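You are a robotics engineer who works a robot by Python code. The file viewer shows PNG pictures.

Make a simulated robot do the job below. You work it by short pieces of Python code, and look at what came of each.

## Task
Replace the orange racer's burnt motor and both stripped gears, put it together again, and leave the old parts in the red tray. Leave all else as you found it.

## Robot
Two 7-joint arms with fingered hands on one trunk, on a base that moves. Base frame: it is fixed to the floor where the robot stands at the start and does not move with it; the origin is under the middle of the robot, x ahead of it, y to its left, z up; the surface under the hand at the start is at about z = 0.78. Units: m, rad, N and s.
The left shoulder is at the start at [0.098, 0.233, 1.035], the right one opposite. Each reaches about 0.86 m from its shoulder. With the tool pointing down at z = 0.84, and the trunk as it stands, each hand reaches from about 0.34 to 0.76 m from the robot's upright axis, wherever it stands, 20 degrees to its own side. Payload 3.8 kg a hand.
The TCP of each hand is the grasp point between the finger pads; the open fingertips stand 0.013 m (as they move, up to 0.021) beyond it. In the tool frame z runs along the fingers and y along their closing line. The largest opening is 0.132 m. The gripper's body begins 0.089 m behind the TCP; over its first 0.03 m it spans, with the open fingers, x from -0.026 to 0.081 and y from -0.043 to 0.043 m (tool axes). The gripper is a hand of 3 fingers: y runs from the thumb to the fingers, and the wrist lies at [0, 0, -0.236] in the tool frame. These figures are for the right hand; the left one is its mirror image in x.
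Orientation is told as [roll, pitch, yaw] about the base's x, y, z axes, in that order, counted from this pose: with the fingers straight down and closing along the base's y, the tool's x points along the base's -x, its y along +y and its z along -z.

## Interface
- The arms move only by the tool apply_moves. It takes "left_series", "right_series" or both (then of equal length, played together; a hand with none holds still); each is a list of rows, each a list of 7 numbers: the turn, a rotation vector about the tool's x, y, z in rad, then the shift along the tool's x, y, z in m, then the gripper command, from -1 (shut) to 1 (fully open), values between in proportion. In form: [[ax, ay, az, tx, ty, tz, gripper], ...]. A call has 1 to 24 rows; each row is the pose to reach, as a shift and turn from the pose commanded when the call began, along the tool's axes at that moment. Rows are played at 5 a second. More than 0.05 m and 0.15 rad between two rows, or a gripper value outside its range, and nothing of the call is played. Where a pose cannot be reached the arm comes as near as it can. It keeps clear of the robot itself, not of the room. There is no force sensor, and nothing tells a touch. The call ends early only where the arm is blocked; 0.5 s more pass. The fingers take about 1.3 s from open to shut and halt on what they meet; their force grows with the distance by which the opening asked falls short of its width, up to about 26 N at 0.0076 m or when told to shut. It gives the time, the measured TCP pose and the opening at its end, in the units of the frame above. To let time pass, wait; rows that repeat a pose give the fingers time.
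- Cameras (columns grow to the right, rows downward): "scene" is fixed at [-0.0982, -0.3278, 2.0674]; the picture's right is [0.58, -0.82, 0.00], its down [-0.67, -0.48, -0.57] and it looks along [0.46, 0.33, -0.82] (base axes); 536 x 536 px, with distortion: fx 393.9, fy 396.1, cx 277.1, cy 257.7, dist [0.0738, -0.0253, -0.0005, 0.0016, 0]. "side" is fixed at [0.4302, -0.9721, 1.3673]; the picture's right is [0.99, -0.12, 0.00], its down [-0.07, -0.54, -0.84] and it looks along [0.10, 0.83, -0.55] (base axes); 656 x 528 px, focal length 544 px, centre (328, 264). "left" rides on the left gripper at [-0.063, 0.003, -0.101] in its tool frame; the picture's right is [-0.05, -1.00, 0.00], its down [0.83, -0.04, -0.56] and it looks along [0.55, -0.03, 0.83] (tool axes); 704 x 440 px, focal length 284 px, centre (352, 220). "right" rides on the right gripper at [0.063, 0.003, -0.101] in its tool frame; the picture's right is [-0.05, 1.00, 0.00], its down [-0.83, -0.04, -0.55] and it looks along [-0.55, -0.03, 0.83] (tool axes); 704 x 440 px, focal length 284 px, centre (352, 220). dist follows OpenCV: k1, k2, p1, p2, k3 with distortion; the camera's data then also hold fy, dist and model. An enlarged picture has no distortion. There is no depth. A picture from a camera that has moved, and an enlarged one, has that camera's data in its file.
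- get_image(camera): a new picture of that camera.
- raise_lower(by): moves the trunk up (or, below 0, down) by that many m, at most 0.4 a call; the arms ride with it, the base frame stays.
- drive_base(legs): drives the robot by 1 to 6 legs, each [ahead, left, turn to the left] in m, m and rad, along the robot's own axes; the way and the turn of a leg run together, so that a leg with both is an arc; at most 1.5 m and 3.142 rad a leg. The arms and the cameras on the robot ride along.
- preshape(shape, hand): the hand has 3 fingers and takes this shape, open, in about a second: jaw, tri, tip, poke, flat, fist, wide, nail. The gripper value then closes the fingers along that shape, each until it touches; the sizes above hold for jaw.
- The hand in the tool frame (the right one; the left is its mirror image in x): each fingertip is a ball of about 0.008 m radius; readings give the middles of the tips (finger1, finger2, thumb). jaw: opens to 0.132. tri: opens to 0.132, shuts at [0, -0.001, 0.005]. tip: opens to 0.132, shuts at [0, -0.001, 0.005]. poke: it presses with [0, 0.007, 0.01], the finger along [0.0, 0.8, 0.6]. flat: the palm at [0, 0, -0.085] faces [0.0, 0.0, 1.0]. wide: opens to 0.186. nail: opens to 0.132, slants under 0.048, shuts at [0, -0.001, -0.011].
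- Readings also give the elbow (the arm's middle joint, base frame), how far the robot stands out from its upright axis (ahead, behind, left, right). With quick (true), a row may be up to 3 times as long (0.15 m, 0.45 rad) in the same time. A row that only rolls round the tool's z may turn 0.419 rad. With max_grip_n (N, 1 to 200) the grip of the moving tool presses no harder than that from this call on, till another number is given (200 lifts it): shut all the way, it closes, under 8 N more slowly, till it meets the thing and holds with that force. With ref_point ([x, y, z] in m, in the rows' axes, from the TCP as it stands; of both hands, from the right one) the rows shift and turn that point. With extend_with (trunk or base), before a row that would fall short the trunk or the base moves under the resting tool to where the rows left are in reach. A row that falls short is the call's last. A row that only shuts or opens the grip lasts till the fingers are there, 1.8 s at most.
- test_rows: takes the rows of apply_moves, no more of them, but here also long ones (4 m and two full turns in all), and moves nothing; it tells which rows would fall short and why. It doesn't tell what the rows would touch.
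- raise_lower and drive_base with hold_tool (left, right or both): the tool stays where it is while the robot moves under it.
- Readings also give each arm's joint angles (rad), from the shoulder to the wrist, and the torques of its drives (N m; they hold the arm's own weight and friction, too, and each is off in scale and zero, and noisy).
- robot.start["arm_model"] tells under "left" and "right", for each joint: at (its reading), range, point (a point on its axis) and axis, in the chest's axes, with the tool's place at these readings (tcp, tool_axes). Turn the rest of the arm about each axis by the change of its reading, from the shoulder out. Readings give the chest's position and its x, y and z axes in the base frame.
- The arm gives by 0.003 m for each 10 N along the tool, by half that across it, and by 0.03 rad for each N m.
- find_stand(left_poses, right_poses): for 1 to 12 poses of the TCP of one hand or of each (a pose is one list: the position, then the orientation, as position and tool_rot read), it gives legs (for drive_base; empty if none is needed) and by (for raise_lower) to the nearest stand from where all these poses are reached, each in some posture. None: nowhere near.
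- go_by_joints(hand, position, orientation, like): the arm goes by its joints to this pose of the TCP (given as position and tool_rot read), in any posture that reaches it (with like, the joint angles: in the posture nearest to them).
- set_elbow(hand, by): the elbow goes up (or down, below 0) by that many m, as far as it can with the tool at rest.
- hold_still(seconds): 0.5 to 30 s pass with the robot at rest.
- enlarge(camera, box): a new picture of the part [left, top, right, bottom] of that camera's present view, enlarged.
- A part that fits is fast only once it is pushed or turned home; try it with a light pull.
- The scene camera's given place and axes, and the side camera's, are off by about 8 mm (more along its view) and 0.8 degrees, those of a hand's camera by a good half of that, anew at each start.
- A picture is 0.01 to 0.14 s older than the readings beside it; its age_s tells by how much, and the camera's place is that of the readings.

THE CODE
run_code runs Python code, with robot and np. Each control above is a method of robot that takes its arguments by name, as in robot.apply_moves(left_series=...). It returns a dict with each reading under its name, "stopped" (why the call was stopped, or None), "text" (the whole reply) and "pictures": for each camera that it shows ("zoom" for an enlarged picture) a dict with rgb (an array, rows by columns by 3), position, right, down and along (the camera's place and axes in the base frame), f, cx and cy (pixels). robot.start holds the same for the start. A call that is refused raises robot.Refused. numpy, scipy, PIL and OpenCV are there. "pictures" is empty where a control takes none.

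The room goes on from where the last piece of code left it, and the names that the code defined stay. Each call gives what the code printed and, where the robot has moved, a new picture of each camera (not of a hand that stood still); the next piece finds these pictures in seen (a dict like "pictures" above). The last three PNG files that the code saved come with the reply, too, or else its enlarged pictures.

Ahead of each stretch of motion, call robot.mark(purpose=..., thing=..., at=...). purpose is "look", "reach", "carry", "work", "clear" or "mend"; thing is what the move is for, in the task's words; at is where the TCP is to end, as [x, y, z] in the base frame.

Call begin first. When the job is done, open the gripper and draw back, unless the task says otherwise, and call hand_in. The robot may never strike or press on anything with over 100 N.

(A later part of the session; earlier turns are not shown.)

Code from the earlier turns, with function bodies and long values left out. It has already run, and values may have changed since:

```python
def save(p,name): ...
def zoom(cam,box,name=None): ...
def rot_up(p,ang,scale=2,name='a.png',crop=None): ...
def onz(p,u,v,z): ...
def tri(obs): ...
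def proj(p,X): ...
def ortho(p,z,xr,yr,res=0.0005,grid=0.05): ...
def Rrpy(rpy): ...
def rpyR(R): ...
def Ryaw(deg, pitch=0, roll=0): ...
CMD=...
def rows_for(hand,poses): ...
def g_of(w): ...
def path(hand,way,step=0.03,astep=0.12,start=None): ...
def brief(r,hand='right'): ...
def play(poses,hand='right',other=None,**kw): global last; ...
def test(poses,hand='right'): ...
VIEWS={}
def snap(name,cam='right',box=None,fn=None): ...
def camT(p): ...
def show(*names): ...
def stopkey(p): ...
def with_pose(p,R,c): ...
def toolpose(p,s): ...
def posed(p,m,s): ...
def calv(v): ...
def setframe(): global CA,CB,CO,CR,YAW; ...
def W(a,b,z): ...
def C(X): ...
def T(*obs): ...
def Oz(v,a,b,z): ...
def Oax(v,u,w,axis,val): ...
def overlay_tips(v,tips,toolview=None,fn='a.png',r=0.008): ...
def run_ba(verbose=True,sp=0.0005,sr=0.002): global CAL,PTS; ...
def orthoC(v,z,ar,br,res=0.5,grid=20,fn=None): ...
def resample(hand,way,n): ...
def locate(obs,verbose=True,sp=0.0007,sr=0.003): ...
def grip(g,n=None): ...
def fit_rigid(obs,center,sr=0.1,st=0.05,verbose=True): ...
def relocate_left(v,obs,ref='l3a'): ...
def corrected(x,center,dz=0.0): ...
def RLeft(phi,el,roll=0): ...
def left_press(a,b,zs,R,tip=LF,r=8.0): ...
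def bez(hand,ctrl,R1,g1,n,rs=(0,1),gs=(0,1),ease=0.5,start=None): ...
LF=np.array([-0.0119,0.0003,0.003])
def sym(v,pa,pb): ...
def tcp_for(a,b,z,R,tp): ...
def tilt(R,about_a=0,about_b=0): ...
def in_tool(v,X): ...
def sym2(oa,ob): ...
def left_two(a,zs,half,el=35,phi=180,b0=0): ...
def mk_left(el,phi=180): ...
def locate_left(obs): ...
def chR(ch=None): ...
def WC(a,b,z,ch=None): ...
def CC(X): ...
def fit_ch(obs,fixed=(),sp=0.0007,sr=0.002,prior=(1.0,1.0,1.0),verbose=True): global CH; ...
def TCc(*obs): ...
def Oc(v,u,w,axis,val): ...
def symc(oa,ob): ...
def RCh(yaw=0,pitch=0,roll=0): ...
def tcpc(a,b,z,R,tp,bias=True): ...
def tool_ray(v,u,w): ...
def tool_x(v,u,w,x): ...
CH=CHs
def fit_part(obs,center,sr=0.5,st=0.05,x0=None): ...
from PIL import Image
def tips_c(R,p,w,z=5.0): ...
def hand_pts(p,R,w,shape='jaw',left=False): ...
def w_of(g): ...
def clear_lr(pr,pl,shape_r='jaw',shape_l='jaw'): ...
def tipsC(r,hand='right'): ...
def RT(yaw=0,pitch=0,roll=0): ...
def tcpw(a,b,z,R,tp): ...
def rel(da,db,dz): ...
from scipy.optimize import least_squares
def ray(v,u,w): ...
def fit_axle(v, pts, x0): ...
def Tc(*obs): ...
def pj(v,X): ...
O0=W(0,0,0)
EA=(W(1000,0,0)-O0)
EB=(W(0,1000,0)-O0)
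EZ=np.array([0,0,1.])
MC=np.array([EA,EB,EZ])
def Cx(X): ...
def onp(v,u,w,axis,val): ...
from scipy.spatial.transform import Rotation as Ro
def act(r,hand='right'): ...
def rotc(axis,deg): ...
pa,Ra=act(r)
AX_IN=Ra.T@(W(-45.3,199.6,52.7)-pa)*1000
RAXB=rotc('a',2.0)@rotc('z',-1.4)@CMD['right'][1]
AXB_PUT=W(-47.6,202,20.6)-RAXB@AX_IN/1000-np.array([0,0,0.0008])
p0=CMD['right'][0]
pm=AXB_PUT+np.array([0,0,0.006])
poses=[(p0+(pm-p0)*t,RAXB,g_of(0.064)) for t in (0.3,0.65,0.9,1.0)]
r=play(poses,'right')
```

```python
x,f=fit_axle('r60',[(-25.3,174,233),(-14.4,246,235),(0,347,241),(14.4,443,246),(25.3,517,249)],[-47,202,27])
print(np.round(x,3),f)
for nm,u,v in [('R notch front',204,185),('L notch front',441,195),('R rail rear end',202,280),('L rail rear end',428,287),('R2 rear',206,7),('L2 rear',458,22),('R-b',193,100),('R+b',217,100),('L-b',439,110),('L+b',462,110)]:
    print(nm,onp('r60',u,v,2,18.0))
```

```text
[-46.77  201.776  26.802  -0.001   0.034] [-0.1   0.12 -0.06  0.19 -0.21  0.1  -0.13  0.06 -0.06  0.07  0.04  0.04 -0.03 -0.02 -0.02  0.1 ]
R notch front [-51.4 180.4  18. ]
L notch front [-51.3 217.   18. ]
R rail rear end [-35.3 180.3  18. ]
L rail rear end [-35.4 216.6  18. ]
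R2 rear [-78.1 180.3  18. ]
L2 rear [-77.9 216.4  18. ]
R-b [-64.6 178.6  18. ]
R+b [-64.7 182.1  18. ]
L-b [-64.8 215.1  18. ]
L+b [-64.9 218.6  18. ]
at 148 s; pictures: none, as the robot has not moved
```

```python
def dW(da,db,dz): return (EA*da+EB*db+EZ*dz)/1000
p0=CMD['right'][0]
AXB_PUT=p0+dW(-1.3,0,-6.6)
poses=[(p0+dW(-1.3,0,-3),RAXB,g_of(0.064)),(p0+dW(-1.3,0,-5.5),RAXB,g_of(0.064)),(AXB_PUT,RAXB,g_of(0.064)),(AXB_PUT,RAXB,g_of(0.080))]
r=play(poses,'right'); brief(r); print(r['right_fingertips'])
snap('r61','right',[270,150,460,290],'a.png')
snap('s61','side',[298,218,362,262],'b.png')
```

```text
t 150.2 right pos [0.5391 0.0522 0.8053] err mm [-0.3 -1.3  1.7] rot err mrad [-7. -3. -2.] w 0.0774 stopped None
t 150.2 right pos [0.5391 0.0522 0.8053] err mm [-0.3 -1.3  1.7] rot err mrad [-7. -3. -2.] w 0.0774 stopped None
[[0.0112, 0.0371, 0.0052], [-0.0123, 0.0497, 0.0048], [0.0001, -0.0465, 0.0044]]
at 150 s; pictures: scene, right, side, a.png, b.png
```

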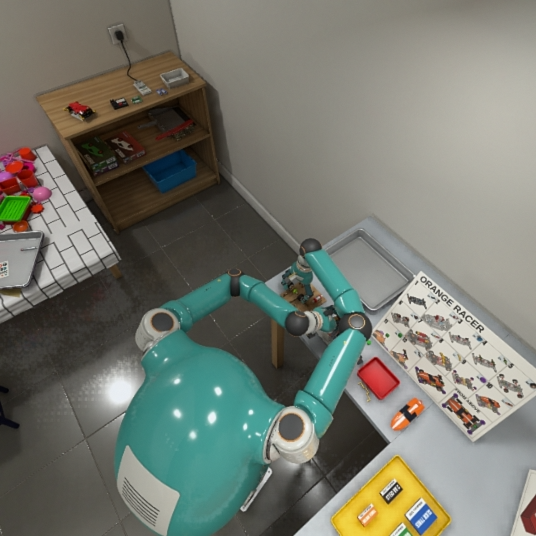

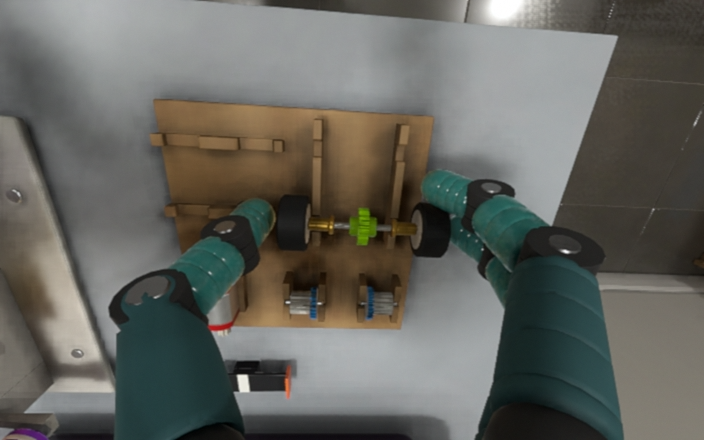

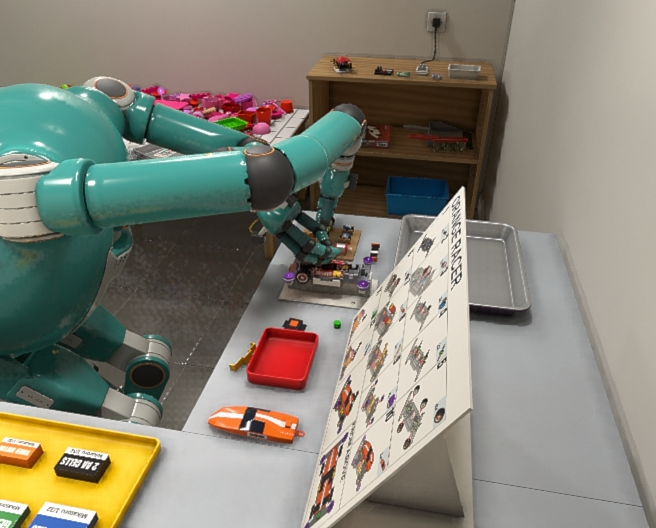

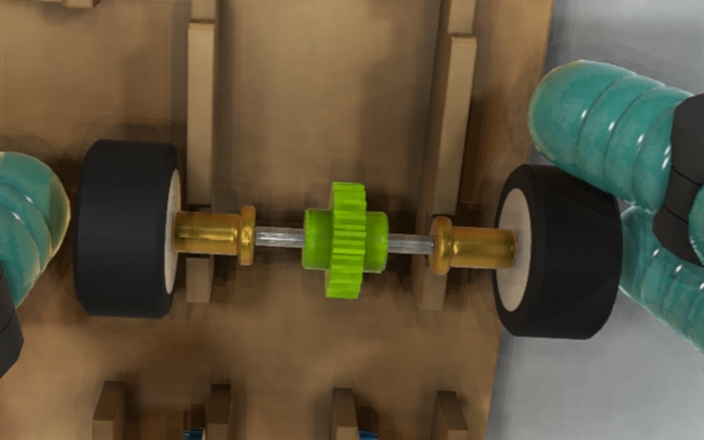

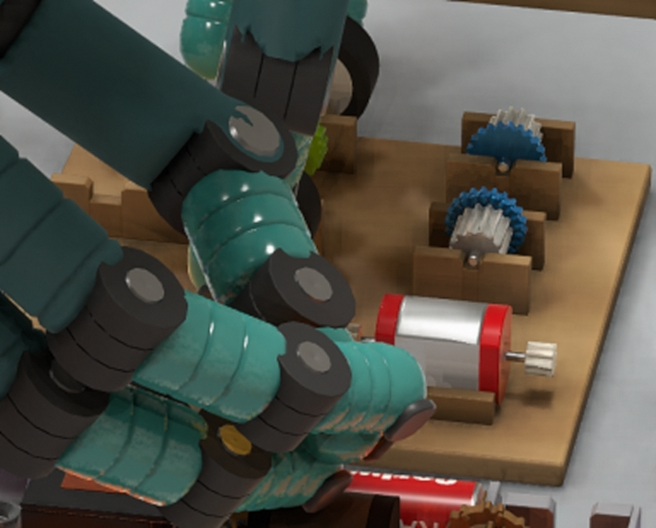

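```python
x,f=fit_axle('r61',[(-25.3,176,232),(-14.4,247,235),(0,347,240),(14.4,441,245),(25.3,515,248)],[-47,202,20]); print('axle rest',np.round(x,3))
AXR_REST=x
def Tcc(*obs):
    A=np.zeros((3,3)); b=np.zeros(3); rs=[]
    for v,u,w in obs:
        o,d=ray(v,u,w); M=np.eye(3)-np.outer(d,d); A+=M; b+=M@o; rs.append((o,d))
    X=np.linalg.solve(A,b)
    return np.round(CC(X),1),[round(float(np.linalg.norm(np.cross(d,X-o))*1000),2) for o,d in rs]
print('new gear dims (z=16):')
for nm,u,v in [('pinR',428,227),('crown back',460,228),('crown front',490,230),('teeth tips',500,231),('small end',603,238),('pinL',625,240),('crown f',478,143),('crown r',470,316),('small f',550,174),('small r',545,295)]:
    print(nm,onp('r59c',u,v,2,16))
snap('s61b','side',[335,255,372,285],'a.png')
Image.fromarray(VIEWS['r55c']['rgb']).resize((1408,880),Image.LANCZOS).save('b.png')
```

```text
axle rest [-47.508 201.901  18.587  -0.004   0.038]
new gear dims (z=16):
pinR [ -0.7 205.1  16. ]
crown back [ -0.9 208.3  16. ]
crown front [ -0.9 211.3  16. ]
teeth tips [ -0.8 212.3  16. ]
small end [ -0.8 222.7  16. ]
pinL [ -0.8 224.9  16. ]
crown f [-10.6 209.   16. ]
crown r [  9.4 210.4  16. ]
small f [ -7.7 216.5  16. ]
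small r [  6.3 217.7  16. ]
at 150 s; pictures: a.png, b.png
```

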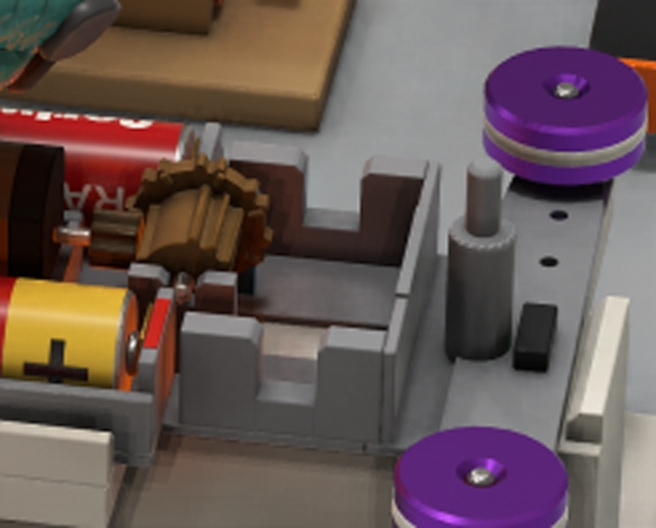

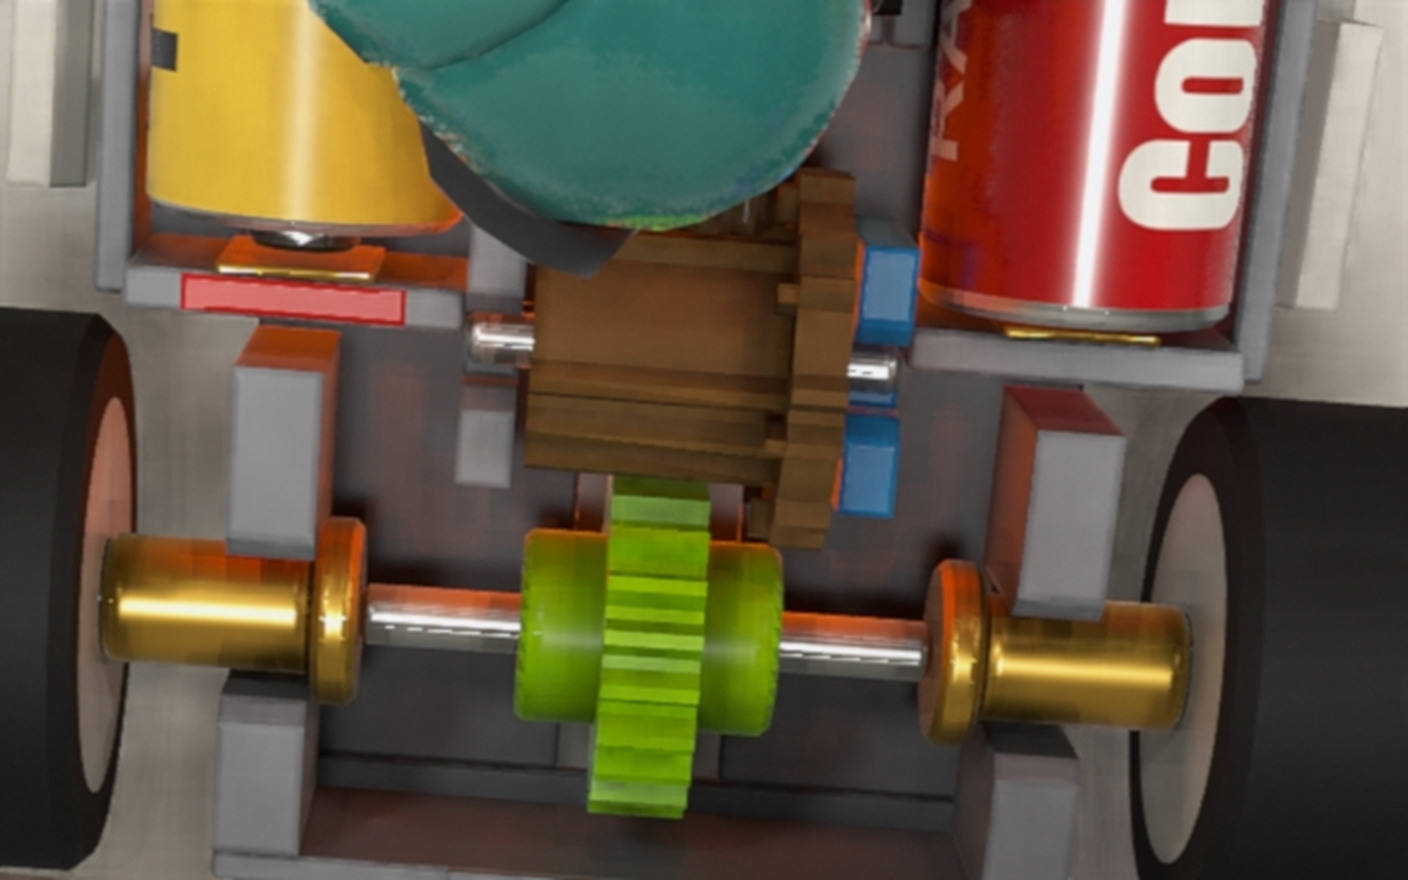

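```python
P=[('Rwall front blk front-outer',235,366,182,333),('Rwall front blk rear-outer',228,540,254,338),('Rwall rear blk front-outer',220,693,323,345),('Rwall rear blk rear-outer',215,850,383,350),
('grey brk rear blk rear-outer',457,484,236,285),('grey brk rear blk front-outer',459,412,200,283),('red mark near-front',182,274,143,346),('red mark near-rear',182,308,158,347),('red mark far-rear',405,324,168,300),
('Lwall front blk rear-outer',1104,600,303,152),('Lwall rear blk front-outer',1076,760,370,157),('pin R end',468,338,184,291)]
for nm,u,v,su,sv in P: print(nm,Tcc(('r55c',u/2,v/2),('s61b',su,sv)))
def onc(v,u,w,axis,val):
    o,d=ray(v,u,w); co=CCx(o); cd=(CCx(o+d*0.1)-co); t=(val-co[axis])/cd[axis]; return np.round(co+cd*t,1)
def CCx(X):
    c=Cx(X); th=np.radians(CH[2]); d=c[:2]-CH[:2]
    return np.array([np.cos(th)*d[0]+np.sin(th)*d[1],-np.sin(th)*d[0]+np.cos(th)*d[1],c[2]])
print(CCx(W(50,30,20)),CC(W(50,30,20)))
for nm,u,v,z in [('Rwall inner',322,370,54.5),('Lwall inner',1036,432,54.5),('blue front blk',864,248,53.5),('blue front blk',916,335,53.5),('blue rear blk',845,450,53.5),('blue rear blk',892,516,53.5),('grey rear',510,486,53.5),('endwall L',914,333,52),('endwall L',1240,388,52),('crown rear',800,546,52),('crown front',825,172,52),('small rear',600,470,52),('floor slot',560,765,42),('rear wall base',630,800,42),('rear wall top',630,872,54.5)]:
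    print(nm,onc('r55c',u/2,v/2,2,z))
print('crown top',onc('s61b',207,158,1,5.5),'small face bottom/front/rear',onc('s61b',135,245,1,-7.2),onc('s61b',238,255,1,-7.2),onc('s61b',190,203,1,-7.2))
print('motor',onc('s61b',60,147,1,3),onc('s61b',60,235,1,0),onc('s61b',90,235,1,0),onc('s61b',135,237,1,0))
```

```text
Rwall front blk front-outer (array([ 30.7, -19.8,  53.5]), [0.2, 0.2])
Rwall front blk rear-outer (array([ 38.7, -19.7,  53.6]), [0.34, 0.34])
Rwall rear blk front-outer (array([ 46.1, -19.7,  53.5]), [0.63, 0.63])
Rwall rear blk rear-outer (array([ 53.2, -19.7,  53.8]), [0.25, 0.25])
grey brk rear blk rear-outer (array([35.2, -9.7, 53.8]), [0.26, 0.26])
grey brk rear blk front-outer (array([31.6, -9.9, 53.8]), [0.14, 0.14])
red mark near-front (array([ 26.9, -22.4,  53. ]), [0.1, 0.1])
red mark near-rear (array([ 28.4, -22.3,  53. ]), [0.2, 0.2])
red mark far-rear (array([ 28.2, -12.5,  52.8]), [0.03, 0.03])
Lwall front blk rear-outer (array([38.4, 20.1, 53.1]), [0.38, 0.38])
Lwall rear blk front-outer (array([46. , 19.8, 53.4]), [0.51, 0.51])
pin R end (array([29.1, -9.6, 52.2]), [0.47, 0.47])
[51.4022 28.7238 20.    ] [51.4 28.7 20. ]
Rwall inner [ 30.2 -16.   54.5]
Lwall inner [30.4 15.7 54.5]
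blue front blk [23.1  7.3 53.5]
blue front blk [26.7 10.  53.5]
blue rear blk [32.1  7.4 53.5]
blue rear blk [34.9  9.8 53.5]
grey rear [34.9 -7.4 53.5]
endwall L [26.8 10.1 52. ]
endwall L [28.1 25.  52. ]
crown rear [36.9  6.  52. ]
crown front [20.2  5.4 52. ]
small rear [34.1 -3.4 52. ]
floor slot [50.9 -3.9 42. ]
rear wall base [52.4 -0.2 42. ]
rear wall top [52.2 -0.5 54.5]
crown top [29.7  5.5 60.5] small face bottom/front/rear [23.6 -7.2 56.2] [35.2 -7.2 56.3] [29.7 -7.2 62.5]
motor [13.3  3.  61.7] [13.9  0.  51.8] [17.3  0.  52.2] [22.5  0.  52.5]
at 150 s; pictures: none, as the robot has not moved
```

```python
def sheet(names,fn='a.png',cols=2,scale=1.0):
    ims=[Image.fromarray(VIEWS[n]['rgb']) for n in names]
    w=max(i.size[0] for i in ims); h=max(i.size[1] for i in ims)
    S=Image.new('RGB',(w*cols,h*((len(ims)+cols-1)//cols)))
    for k,i in enumerate(ims): S.paste(i,((k%cols)*w,(k//cols)*h))
    if scale!=1: S=S.resize((int(S.size[0]*scale),int(S.size[1]*scale)),Image.LANCZOS)
    S.save(fn)
sheet(['l45','l46','l48','l50'],'a.png'); sheet(['s45','s46','s48','s50'],'b.png'); sheet(['r45','r46','r48','r50'],'c.png')
```

```text
at 150 s; pictures: a.png, b.png, c.png
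```

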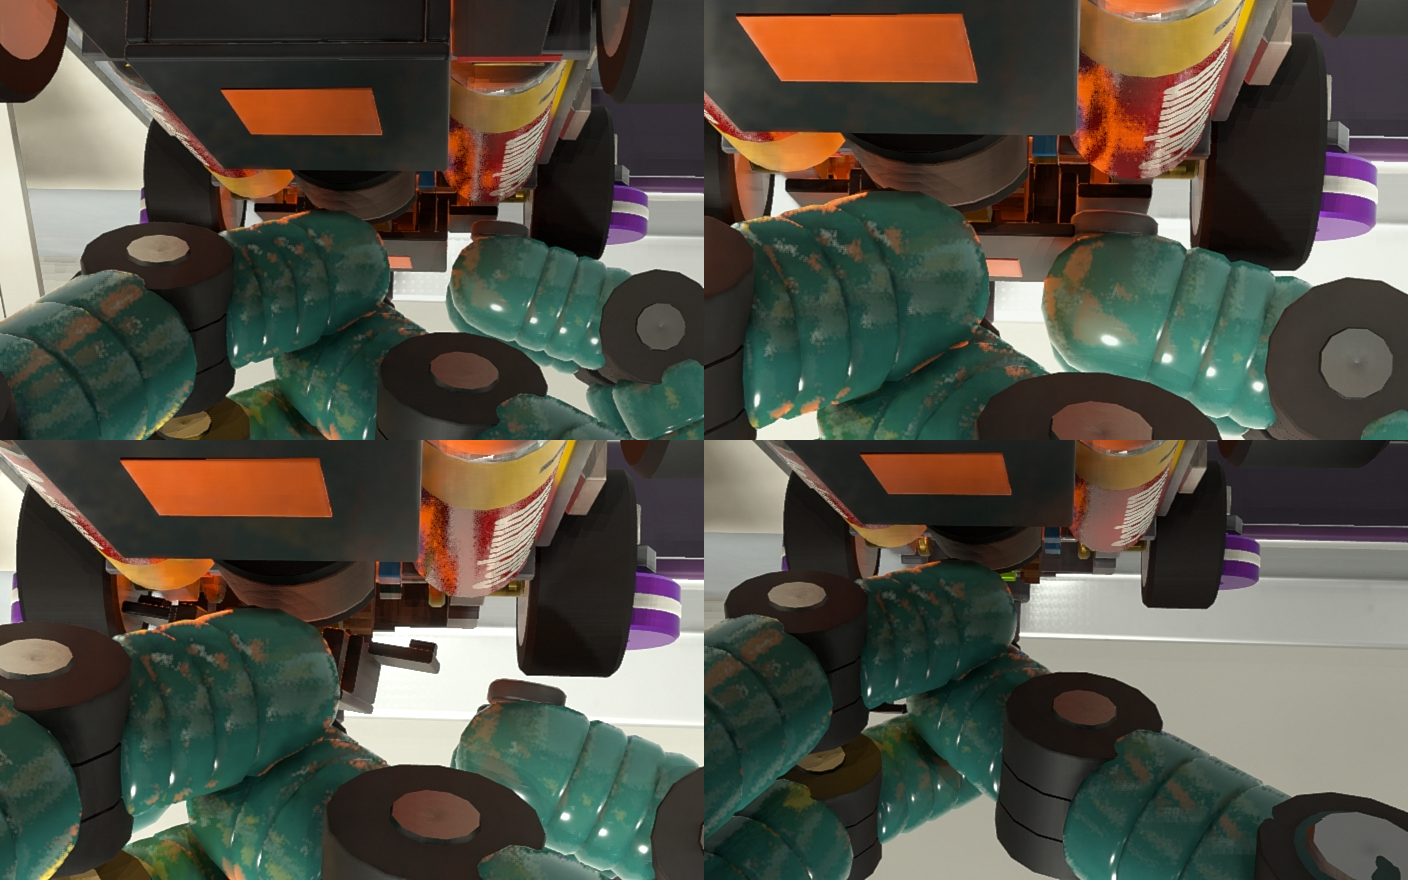

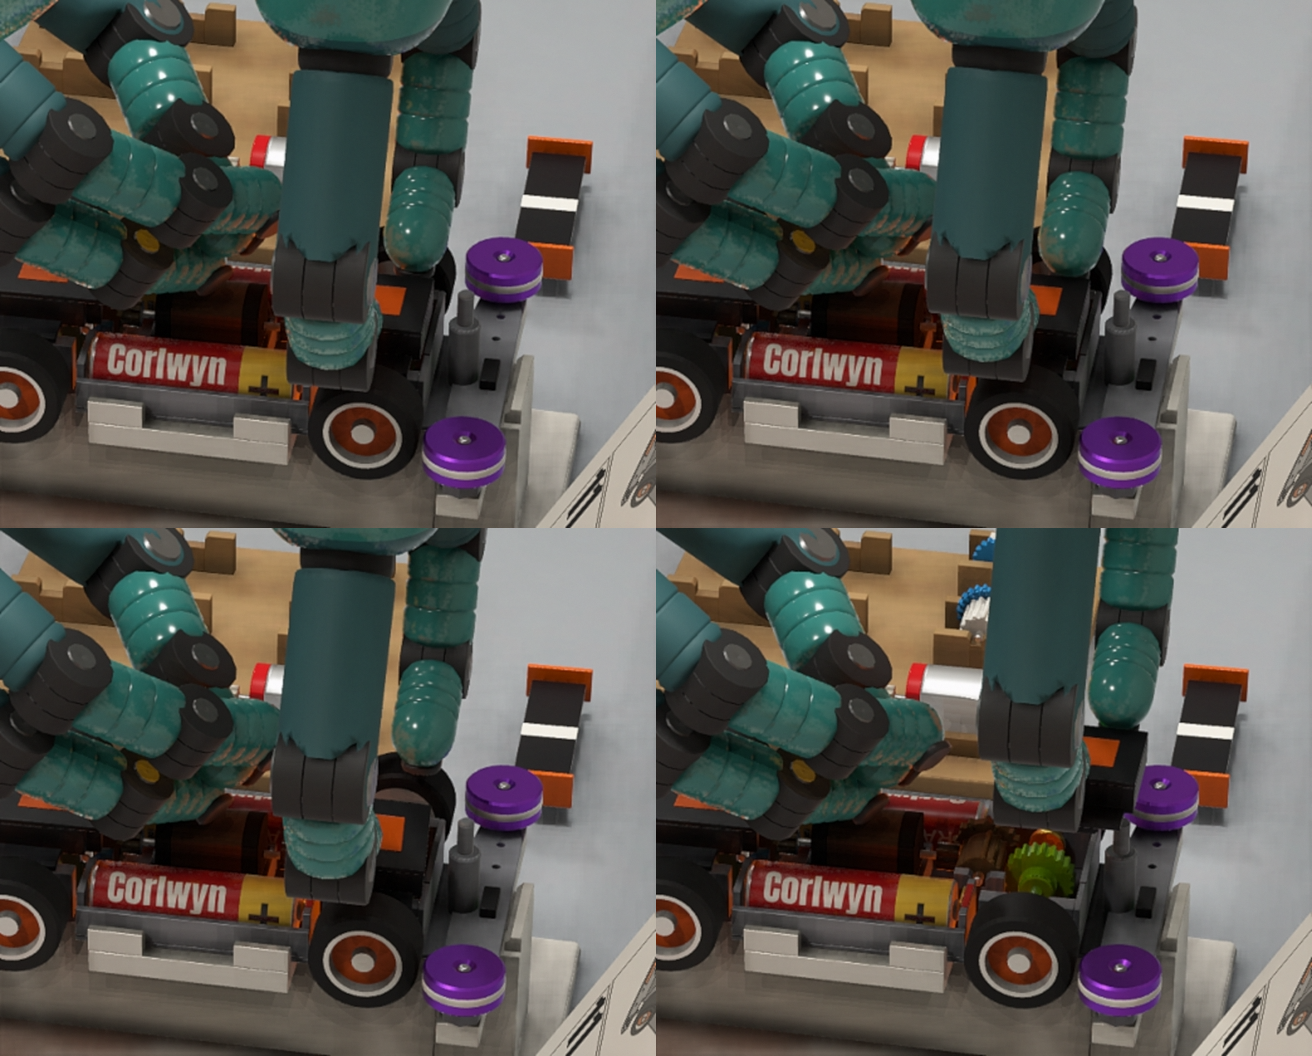

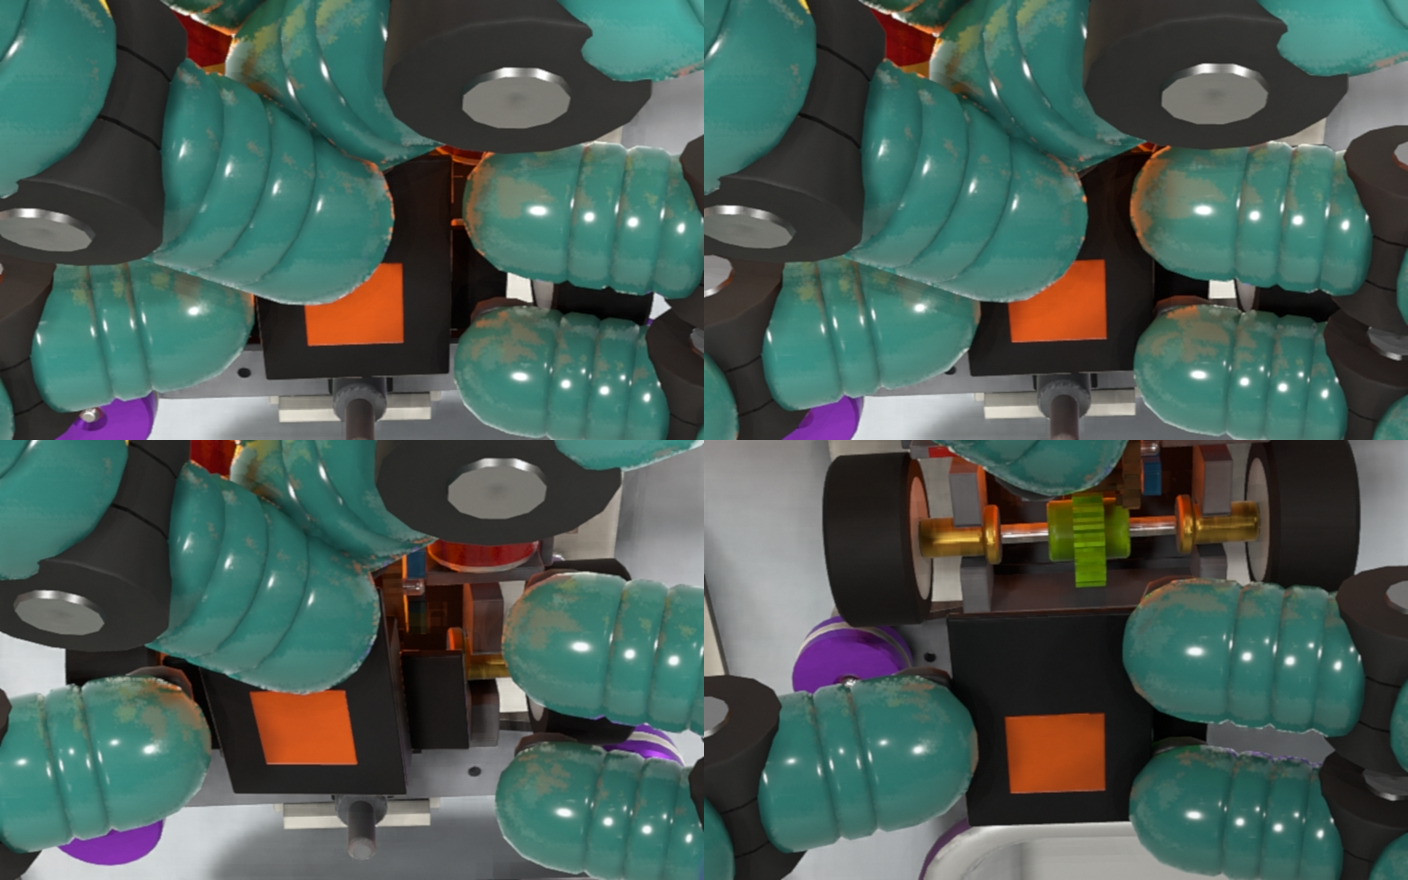

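```python
print(LF)
RP={'cover':[tcpc(-35.5,0,56.0,RCh(0,-8),[0,0,0]),RCh(0,-8),g_of(0.026)],
    'coverup':[tcpc(-38,0,90,RCh(0,-8),[0,0,0]),RCh(0,-8),g_of(0.018)],
    'axle':[tcpc(-42,0,50,RCh(-7.3,-15),[6.1,0,4.5]),RCh(-7.3,-15),g_of(0.085)],
    'gear':[tcpc(-29,0,54,RCh(18,3),[-6.5,0,0]),RCh(18,3),g_of(0.013)]}
for phi in (70,80,90):
  for el in (25,35):
    for roll in (0,90,-90,45,-45):
        R=RLeft(phi,el,roll)
        tips=np.array([[-12.1,2.6,1.7],[12.4,0.8,3.9],[0,-3,2.4]])
        tw=tips@(MC@R).T
        k=np.argmin(tw[:,2]-np.array([8,8,9]))
        p=W(7,0,62+8)-R@tips[k]/1000
        pl=[p,R,-1]
        P,rr=hand_pts(p,R,0,'jaw',True)
        print(phi,el,roll,'low',k,'cam',np.round(C(p+R@np.array([-63,3,-101])/1000)),'y',np.round(MC@R[:,1],2),'minz',round((P[:,2]-rr).min()),[clear_lr(v,pl,'nail')[0].item() for v in RP.values()])
```

```text
[-0.0119  0.0003  0.003 ]
70 25 0 low 0 cam [ 46. 108.  67.] y [-0.94  0.34  0.  ] minz 50 [-11.7, -12.7, -9.2, -5.8]
70 25 90 low 0 cam [ 87.  70. 113.] y [ 0.14  0.4  -0.91] minz 39 [-2.4, 8.5, -1.9, -3.0]
70 25 -90 low 2 cam [-21. 107. 119.] y [-0.14 -0.4   0.91] minz 40 [14.7, 8.3, 15.8, 12.2]
70 25 45 low 0 cam [78. 90. 80.] y [-0.56  0.52 -0.64] minz 50 [-12.7, 6.3, -17.6, -3.8]
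70 25 -45 low 0 cam [ 10. 114.  81.] y [-0.77 -0.04  0.64] minz 55 [3.9, -1.1, 6.3, 3.0]
70 35 0 low 0 cam [ 45. 107.  87.] y [-0.94  0.34  0.  ] minz 59 [-10.6, -11.4, -6.4, -7.6]
70 35 90 low 0 cam [ 84.  62. 129.] y [ 0.2   0.54 -0.82] minz 50 [-3.0, 8.9, -0.7, -2.9]
70 35 -90 low 2 cam [-24.  98. 134.] y [-0.2  -0.54  0.82] minz 51 [15.0, 8.7, 15.2, 4.8]
70 35 45 low 0 cam [76. 86. 99.] y [-0.53  0.62 -0.58] minz 56 [-13.9, 4.2, -15.1, -4.9]
70 35 -45 low 0 cam [  9. 111. 100.] y [-0.8  -0.14  0.58] minz 60 [3.3, -0.9, 6.7, 1.3]
80 25 0 low 0 cam [ 26. 113.  67.] y [-0.98  0.17  0.  ] minz 50 [-17.2, -17.4, -14.8, -11.8]
80 25 90 low 0 cam [ 73.  83. 113.] y [ 0.07  0.42 -0.91] minz 39 [-3.9, 7.7, -9.5, -4.1]
80 25 -90 low 2 cam [-39. 101. 119.] y [-0.07 -0.42  0.91] minz 40 [11.0, 7.6, 9.7, 8.1]
80 25 45 low 0 cam [ 61. 101.  80.] y [-0.64  0.42 -0.64] minz 50 [-16.8, 4.9, -19.8, -13.1]
80 25 -45 low 0 cam [-10. 113.  81.] y [-0.75 -0.17  0.64] minz 55 [-2.0, -5.8, 0.2, -2.0]
80 35 0 low 0 cam [ 26. 112.  87.] y [-0.98  0.17  0.  ] minz 59 [-14.0, -12.3, -11.9, -13.1]
80 35 90 low 0 cam [ 72.  74. 129.] y [ 0.1   0.56 -0.82] minz 50 [-5.2, 9.3, -8.0, -4.2]
80 35 -90 low 2 cam [-41.  91. 134.] y [-0.1  -0.56  0.82] minz 51 [10.1, 2.4, 9.6, 2.6]
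80 35 45 low 0 cam [60. 97. 99.] y [-0.63  0.52 -0.58] minz 56 [-18.4, 1.5, -18.6, -14.6]
80 35 -45 low 0 cam [-11. 109. 100.] y [-0.77 -0.28  0.58] minz 60 [-1.3, -3.9, 2.0, -4.2]
90 25 0 low 0 cam [  7. 115.  67.] y [-1. -0.  0.] minz 50 [-19.1, -19.6, -20.5, -16.9]
90 25 90 low 0 cam [ 58.  93. 113.] y [-0.    0.42 -0.91] minz 39 [-5.9, 4.0, -15.9, -6.0]
90 25 -90 low 2 cam [-56.  91. 119.] y [-0.   -0.42  0.91] minz 40 [3.2, 4.8, 1.8, 2.3]
90 25 45 low 0 cam [ 43. 108.  80.] y [-0.71  0.3  -0.64] minz 50 [-12.4, 4.2, -17.7, -17.8]
90 25 -45 low 0 cam [-29. 108.  81.] y [-0.71 -0.3   0.64] minz 55 [-8.9, -11.0, -6.8, -8.4]
90 35 0 low 0 cam [  7. 113.  87.] y [-1. -0.  0.] minz 59 [-17.6, -16.7, -18.1, -18.8]
90 35 90 low 0 cam [ 58.  84. 129.] y [-0.    0.57 -0.82] minz 50 [-8.3, -2.4, -16.9, -6.7]
90 35 -90 low 2 cam [-56.  81. 134.] y [-0.   -0.57  0.82] minz 51 [3.3, -8.0, 3.3, 0.2]
90 35 45 low 0 cam [ 43. 105.  99.] y [-0.71  0.41 -0.58] minz 56 [-18.5, -1.8, -17.7, -21.8]
90 35 -45 low 0 cam [-29. 105. 100.] y [-0.71 -0.41  0.58] minz 60 [-7.5, -7.6, -3.9, -10.8]
at 150 s; pictures: none, as the robot has not moved
```

```python
for j in robot.start['arm_model']['left']['joints'] if isinstance(robot.start['arm_model']['left'],dict) and 'joints' in robot.start['arm_model']['left'] else [robot.start['arm_model']['left']]: print(j)
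def left_side(phi,el,roll,a=7,b=0,zc=71.5):
    R=RLeft(phi,el,roll); return W(a,b,zc)-R@np.array([0,-3,2.4])/1000,R
for phi,el,roll in [(70,32,-90),(75,32,-90),(80,30,-90),(70,32,-65)]:
    p,R=left_side(phi,el,roll)
    poses=[(W(-60,10,122),CMD['left'][1],-1),(W(-40,50,125),RLeft(125,36,roll/2),-1),(p+dW(0,20,35),R,-1),(p,R,-1)]
    print(phi,el,roll)
    t=robot.test_rows(left_series=rows_for('left',poses)); print(t['text'][:700])
```

```text
{'at': [2.29005, 0.80215, -1.05121, 1.36834, -1.37183, 1.97013, -0.41731], 'range': [[-1.15192, 2.96706], [-0.40143, 2.56563], [-2.56563, 2.56563], [0.03491, 2.51327], [-2.86234, 2.86234], [-2.00713, 2.00713], [-3.00197, 3.00197]], 'point': [[0.02, 0.1739, 0.0], [0.0353, 0.2329, 0.0323], [0.0991, 0.2609, 0.0994], [0.2476, 0.299, 0.2677], [0.2782, 0.2327, 0.3356], [0.3025, 0.0623, 0.4421], [0.3308, 0.0623, 0.3949]], 'axis': [[0.0, -0.9553, -0.2955], [-0.6588, -0.2223, 0.7187], [-0.6594, -0.2892, -0.6939], [0.7516, -0.2693, -0.6021], [-0.1201, 0.8417, -0.5264], [0.7843, 0.4055, 0.4695], [-0.514, 0.0011, 0.8578]], 'slides': [False, False, False, False, False, False, False], 'tcp': [0.424, 0.062, 0.2394], 'tool_axes': [[-0.8578, -0.0002, -0.514], [0.0004, 1.0, -0.0011], [0.514, -0.0011, -0.8578]]}
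70 32 -90
left hand would fall short: row 3, 4 (row 3: the arm would meet the other arm; short by 0.044 m and 0.611 rad; the last pose is in reach with the trunk moved by -0.2 m; with extend_with the robot looks for a place from which the rows are in reach)
left fingertips at the last pose, as now bent (base frame): [[0.527, -0.147, 0.856], [0.545, -0.163, 0.855], [0.537, -0.154, 0.854]]
75 32 -90
left hand would fall short: row 3, 4 (row 3: the arm would meet the other arm; short by 0.043 m and 0.576 rad; the last pose is in reach with the trunk moved by -0.2 m; with extend_with the robot looks for a place from which the rows are in reach)
left fingertips at the last pose, as now bent (base frame): [[0.526, -0.148, 0.856], [0.546, -0.163, 0.855], [0.537, -0.154, 0.854]]
80 30 -90
left hand would fall short: row 3, 4 (row 3: the arm would meet the other arm; short by 0.042 m and 0.541 rad; the last pose is in reach with the trunk moved by -0.2 m; with extend_with the robot looks for a place from which the rows are in reach)
left fingertips at the last pose, as now bent (base frame): [[0.526, -0.149, 0.856], [0.547, -0.162, 0.855], [0.537, -0.154, 0.854]]
70 32 -65
left hand would fall short: row 3, 4 (row 3: the arm would meet the other arm; short by 0.043 m and 0.593 rad; the last pose is in reach with the trunk moved by -0.2 m; with extend_with the robot looks for a place from which the rows are in reach)
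left fingertips at the last pose, as now bent (base frame): [[0.528, -0.145, 0.851], [0.541, -0.164, 0.859], [0.537, -0.153, 0.854]]
at 150 s; pictures: scene, side
```

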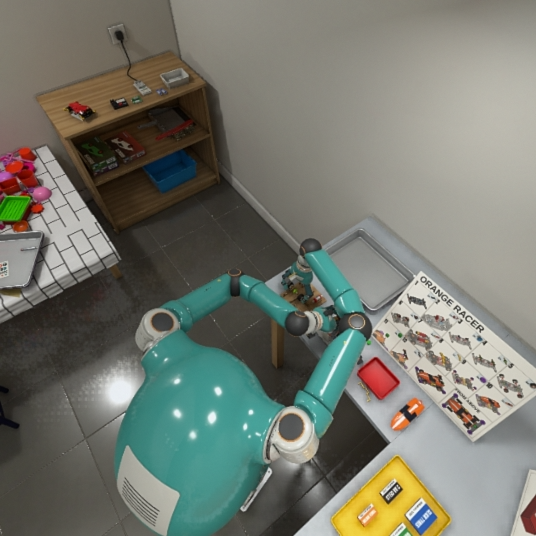

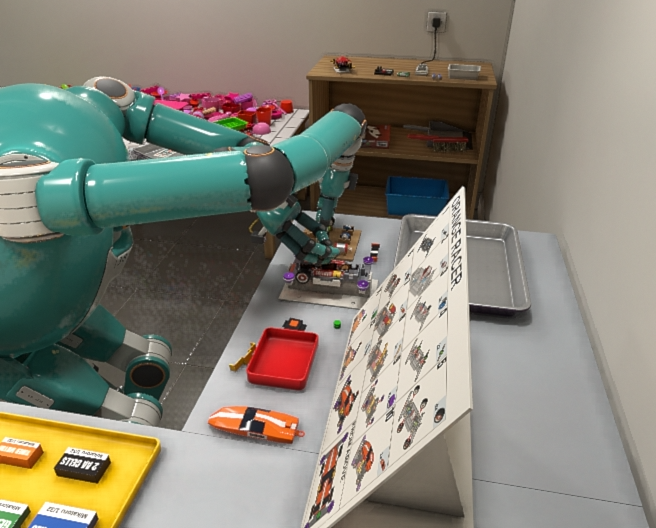

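```python
AM=robot.start['arm_model']
def fk(hand,q,chest):
    m=AM[hand]; Rm=np.eye(3); t=np.zeros(3); pts=[]
    for i in range(7):
        ax=np.array(m['axis'][i]); pt=np.array(m['point'][i])
        pts.append(Rm@pt+t)
        Ri=Ro.from_rotvec(ax/np.linalg.norm(ax)*(q[i]-m['at'][i])).as_matrix()
        t=t+Rm@(pt-Ri@pt); Rm=Rm@Ri
    cp,cR=chest
    p=cp+cR@(Rm@np.array(m['tcp'])+t); R=cR@Rm@np.array(m['tool_axes']).T
    return p,R,[cp+cR@x for x in pts]
def chest_of(r): return np.array(r['chest position']),np.array(r['chest axes']).T
print([k for k in r.keys()])
ch_=chest_of(r)
p,R,pts=fk('left',r['left_joint angles'],ch_); pa,Ra=act(r,'left'); print(p-pa,Ro.from_matrix(R@Ra.T).as_rotvec())
def ik(hand,p,R,q0,chest,reg=0.02,qc=None):
    lo,hi=np.array(AM[hand]['range']).T
    q0=np.clip(q0,lo+1e-3,hi-1e-3)
    def f(q):
        pp,RR,_=fk(hand,q,chest)
        lim=np.maximum(0,0.25-np.minimum(q-lo,hi-q))
        return np.r_[(pp-p)*10,Ro.from_matrix(RR@R.T).as_rotvec()*2,reg*(q-q0),0.1*lim]
    s=least_squares(f,q0,bounds=(lo,hi)); return s.x,np.linalg.norm(s.fun[:3])/10*1000,np.degrees(np.linalg.norm(s.fun[3:6])/2)
from scipy.spatial.transform import Slerp
def interp(P0,P1,n):
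    sl=Slerp([0,1],Ro.from_matrix([P0[1],P1[1]]))
    return [(P0[0]+(P1[0]-P0[0])*t,sl(t).as_matrix(),P0[2]+(P1[2]-P0[2])*t) for t in np.linspace(0,1,n+1)[1:]]
for phi,el,roll in [(70,32,-90),(80,32,-90),(70,32,-60)]:
    p,R=left_side(phi,el,roll)
    way=[CMD['left'],(W(-60,10,122),CMD['left'][1],-1),(W(-40,50,125),RLeft(125,36,roll/2),-1),(p+dW(0,20,35),R,-1),(p,R,-1)]
    q=np.array(r['left_joint angles'])
    for A,B in zip(way[:-1],way[1:]):
        for P in interp(A,B,5): q,e1,e2=ik('left',P[0],P[1],q,ch_)
        print(phi,roll,np.round(q,2),round(e1,1),round(e2,1),np.round(C(fk('left',q,ch_)[2][3])))
```

```text
['stopped', 'text', 't', 'left_position', 'left_tool_rot', 'left_grip_width', 'left_shape', 'left_fingertips', 'left_joint angles', 'left_joint torques', 'left_elbow', 'right_position', 'right_tool_rot', 'right_grip_width', 'right_shape', 'right_fingertips', 'right_joint angles', 'right_joint torques', 'right_elbow', "right joints allow a turn about the tool's z of", 'trunk travel left (down, up)', 'robot x, y, heading', 'stands out', 'chest position', 'chest axes', 'pictures']
[ 0.001  -0.0006  0.0014] [-0.0007 -0.0009  0.0014]
70 -90 [ 1.78  0.4  -1.    2.16 -2.69  1.83  2.84] 0.0 0.0 [-228.  314.  151.]
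70 -90 [ 1.43  0.57 -0.48  2.   -2.01  1.34  2.4 ] 0.0 0.0 [-295.  391.   79.]
70 -90 [ 1.87  0.25 -0.46  0.68 -1.39  1.77  1.75] 0.0 0.0 [-212.  270.  182.]
70 -90 [ 1.84  0.2  -0.49  0.64 -1.42  1.72  1.7 ] 0.0 0.0 [-214.  256.  169.]
80 -90 [ 1.78  0.4  -1.    2.16 -2.69  1.83  2.84] 0.0 0.0 [-228.  314.  151.]
80 -90 [ 1.43  0.57 -0.48  2.   -2.01  1.34  2.4 ] 0.0 0.0 [-295.  391.   79.]
80 -90 [ 1.72  0.31 -0.41  1.01 -1.46  1.64  2.01] 0.0 0.0 [-229.  300.  138.]
80 -90 [ 1.68  0.26 -0.44  0.99 -1.5   1.59  1.97] 0.0 0.0 [-232.  288.  123.]
70 -60 [ 1.78  0.4  -1.    2.16 -2.69  1.83  2.84] 0.0 0.0 [-228.  314.  151.]
70 -60 [ 1.49  0.67 -0.58  2.01 -1.96  1.22  2.2 ] 0.0 0.0 [-294.  415.  106.]
70 -60 [ 1.87  0.27 -0.53  0.7  -1.32  1.74  1.23] 0.0 0.0 [-213.  276.  183.]
70 -60 [ 1.84  0.22 -0.55  0.66 -1.35  1.69  1.18] 0.0 0.0 [-214.  262.  170.]
at 150 s; pictures: none, as the robot has not moved
```

```python
RG=RCh(-18,-3,4)
TN=np.array([4.3,-8.05,0.0])
pg=tcpc(29,-7.2,54.2,RG,TN)
print(C(pg))
phov=pg+dW(0,0,15)
p0=CMD['right'][0]
first=[(p0+dW(0,0,5),CMD['right'][1],g_of(0.087)),(p0+dW(0,0,18),CMD['right'][1],g_of(0.087))]
rest=bez('right',[p0+dW(5,0,85),W(25,110,135),W(32,5,135),phov],RG,g_of(0.0135),16,rs=(0.1,0.85),gs=(0.15,0.75),start=first[-1])
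poses=first+rest
Lp=CMD['left']
LPARK=(W(-72,18,120),RLeft(165,38),-1)
lposes=[(Lp[0]+dW(0,0,8),Lp[1],-1),(Lp[0]+dW(-1,0,17),Lp[1],-1)]
lposes+=bez('left',[Lp[0]+dW(-15,2,36),LPARK[0]],LPARK[1],-1,8,start=lposes[-1])
lposes+=[lposes[-1]]*(len(poses)-len(lposes))
for q,l in zip(poses,lposes): print(np.round(C(q[0])),round(w_of(q[2])),clear_lr(q,l,'nail')[0])
print(clear_lr([pg,RG,g_of(0.013)],LPARK,'nail'))
t=robot.test_rows(left_series=rows_for('left',lposes),right_series=rows_for('right',poses)); print(t['text'][:500])
```

```text
[34.4  0.2 54.5]
[-53. 197.  29.] 87 62.4
[-53. 197.  42.] 87 60.6
[-52. 197.  52.] 87 56.7
[-48. 193.  64.] 87 49.9
[-43. 186.  77.] 82 41.9
[-35. 176.  88.] 75 36.5
[-26. 162.  99.] 67 37.1
[-16. 146. 107.] 59 43.5
[ -7. 129. 113.] 52 50.0
[  2. 109. 118.] 44 52.3
[ 10.  90. 120.] 36 53.6
[ 17.  70. 120.] 29 54.6
[ 23.  50. 117.] 21 58.0
[ 28.  32. 112.] 14 62.6
[ 31.  18. 103.] 14 59.1
[33.  7. 91.] 14 46.9
[34.  2. 80.] 14 36.2
[34.  0. 70.] 14 28.1
(np.float64(17.5), array([-30.,  15., 154.]), array([-63.,   7., 126.]))
every row is in reach
left fingertips at the last pose, as now bent (base frame): [[0.462, -0.11, 0.89], [0.476, -0.119, 0.907], [0.47, -0.112, 0.899]]
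right fingertips at the last pose, as now bent (base frame): [[0.575, -0.124, 0.848], [0.602, -0.127, 0.85], [0.538, -0.198, 0.841]]
at 150 s; pictures: scene, side
```

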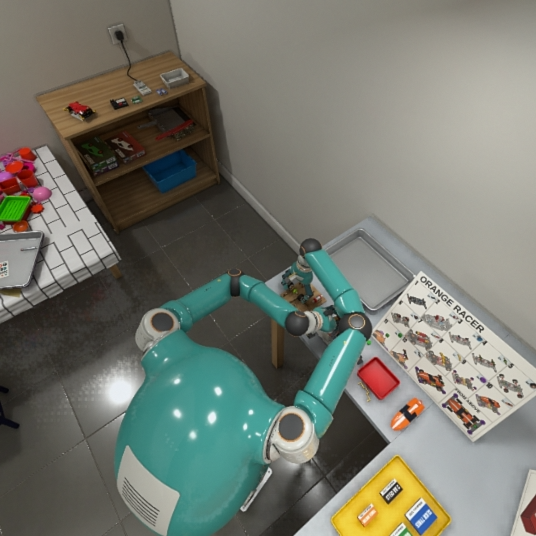

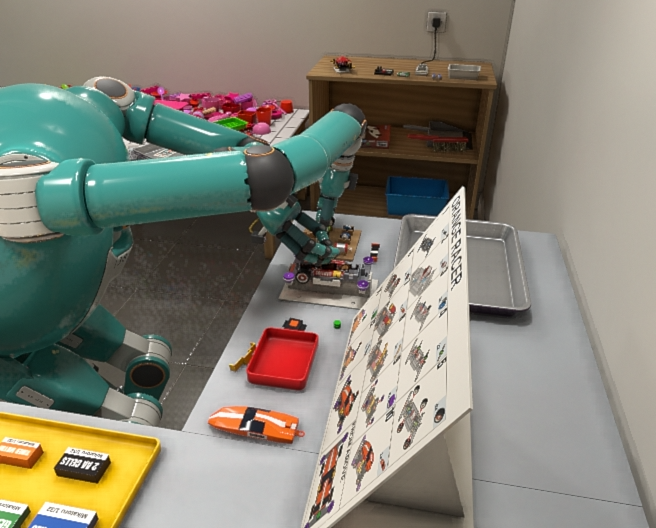

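```python
robot.mark(purpose='reach',thing='stripped rear gear',at=[float(x) for x in pg])
r=play(poses,'right',other=lposes,max_grip_n=6); brief(r); brief(r,'left'); print(r['right_fingertips'],tipsC(r))
snap('r62','right',[270,140,440,290],'a.png')
snap('s62','side',[318,245,382,297],'b.png')
snap('l62','left',None,'c.png')
```

```text
t 154.8 right pos [ 0.5635 -0.1612  0.8497] err mm [-0.2 -0.4  0.2] rot err mrad [ 2.  1. -2.] w 0.0125 stopped None
t 154.8 right pos [ 0.5635 -0.1612  0.8497] err mm [-0.2 -0.4  0.2] rot err mrad [ 2.  1. -2.] w 0.0125 stopped None
t 154.8 left pos [ 0.4678 -0.1122  0.901 ] err mm [ 0.3 -0.3  1. ] rot err mrad [3. 0. 2.] w 0.0 stopped None
[[0.0125, 0.014, -0.0104], [-0.0119, 0.0153, -0.0098], [-0.0007, -0.0167, -0.012]] [array([27.5, 15.1, 80.9]), array([51.1,  8.7, 81. ]), array([ 30.4, -18.2,  80.3])]
at 156 s; pictures: scene, right, left, side, a.png, b.png, c.png
```

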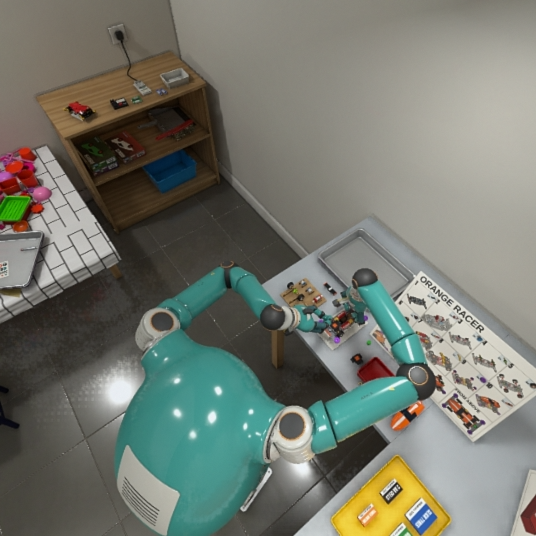

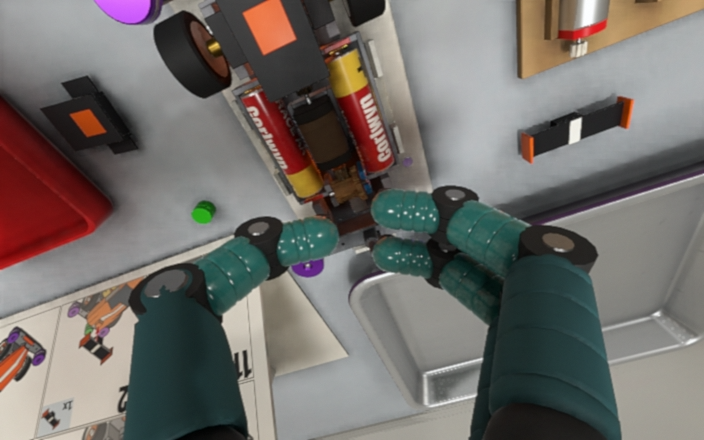

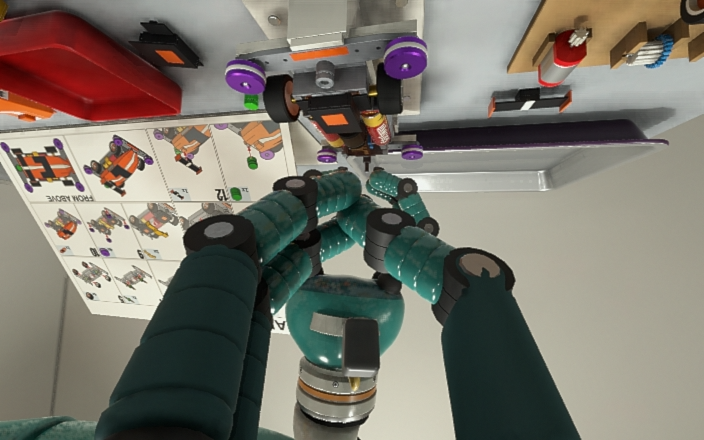

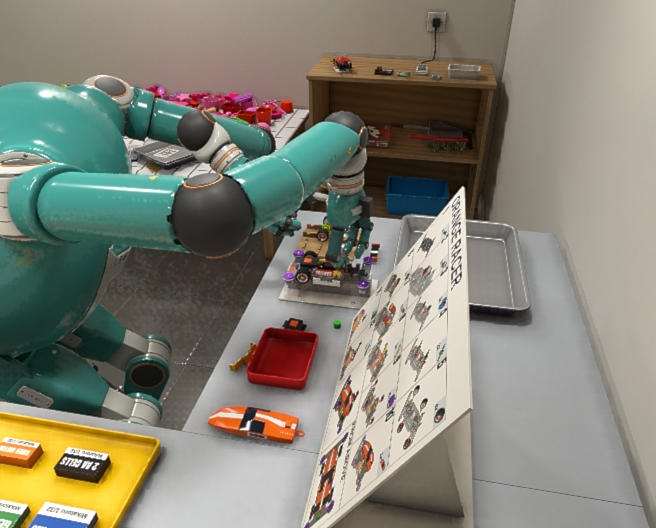

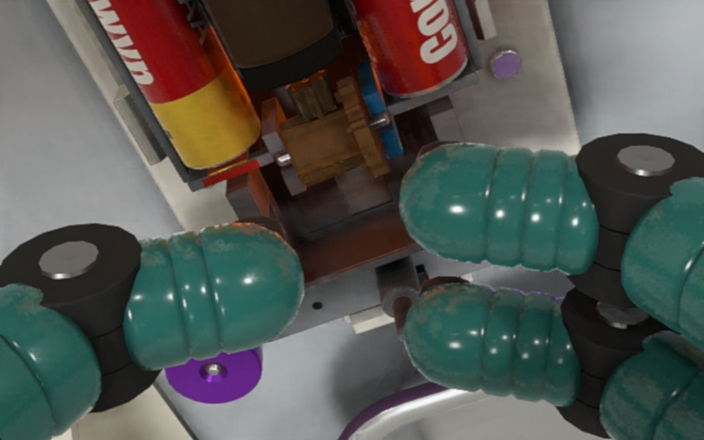

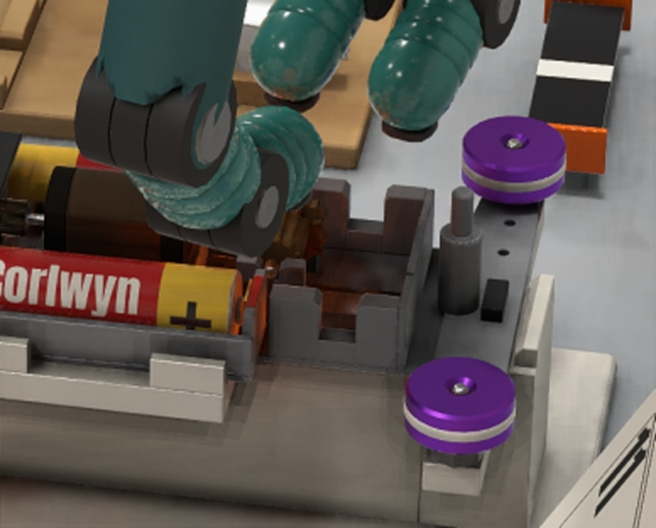

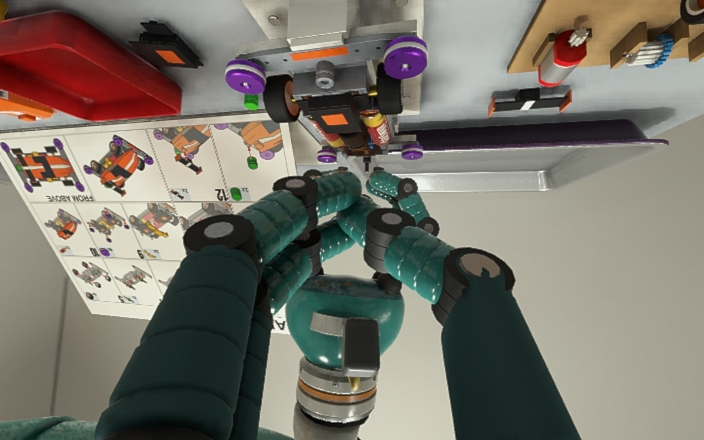

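```python
snap('r62b','right',[305,150,395,240],'a.png')
snap('r62c','right',[255,50,405,210],'b.png')
v=snap('l62b','left',[310,125,420,200],'c.png')
Image.open('c.png').rotate(180).save('c.png')
```

```text
at 158 s; pictures: a.png, b.png, c.png
```

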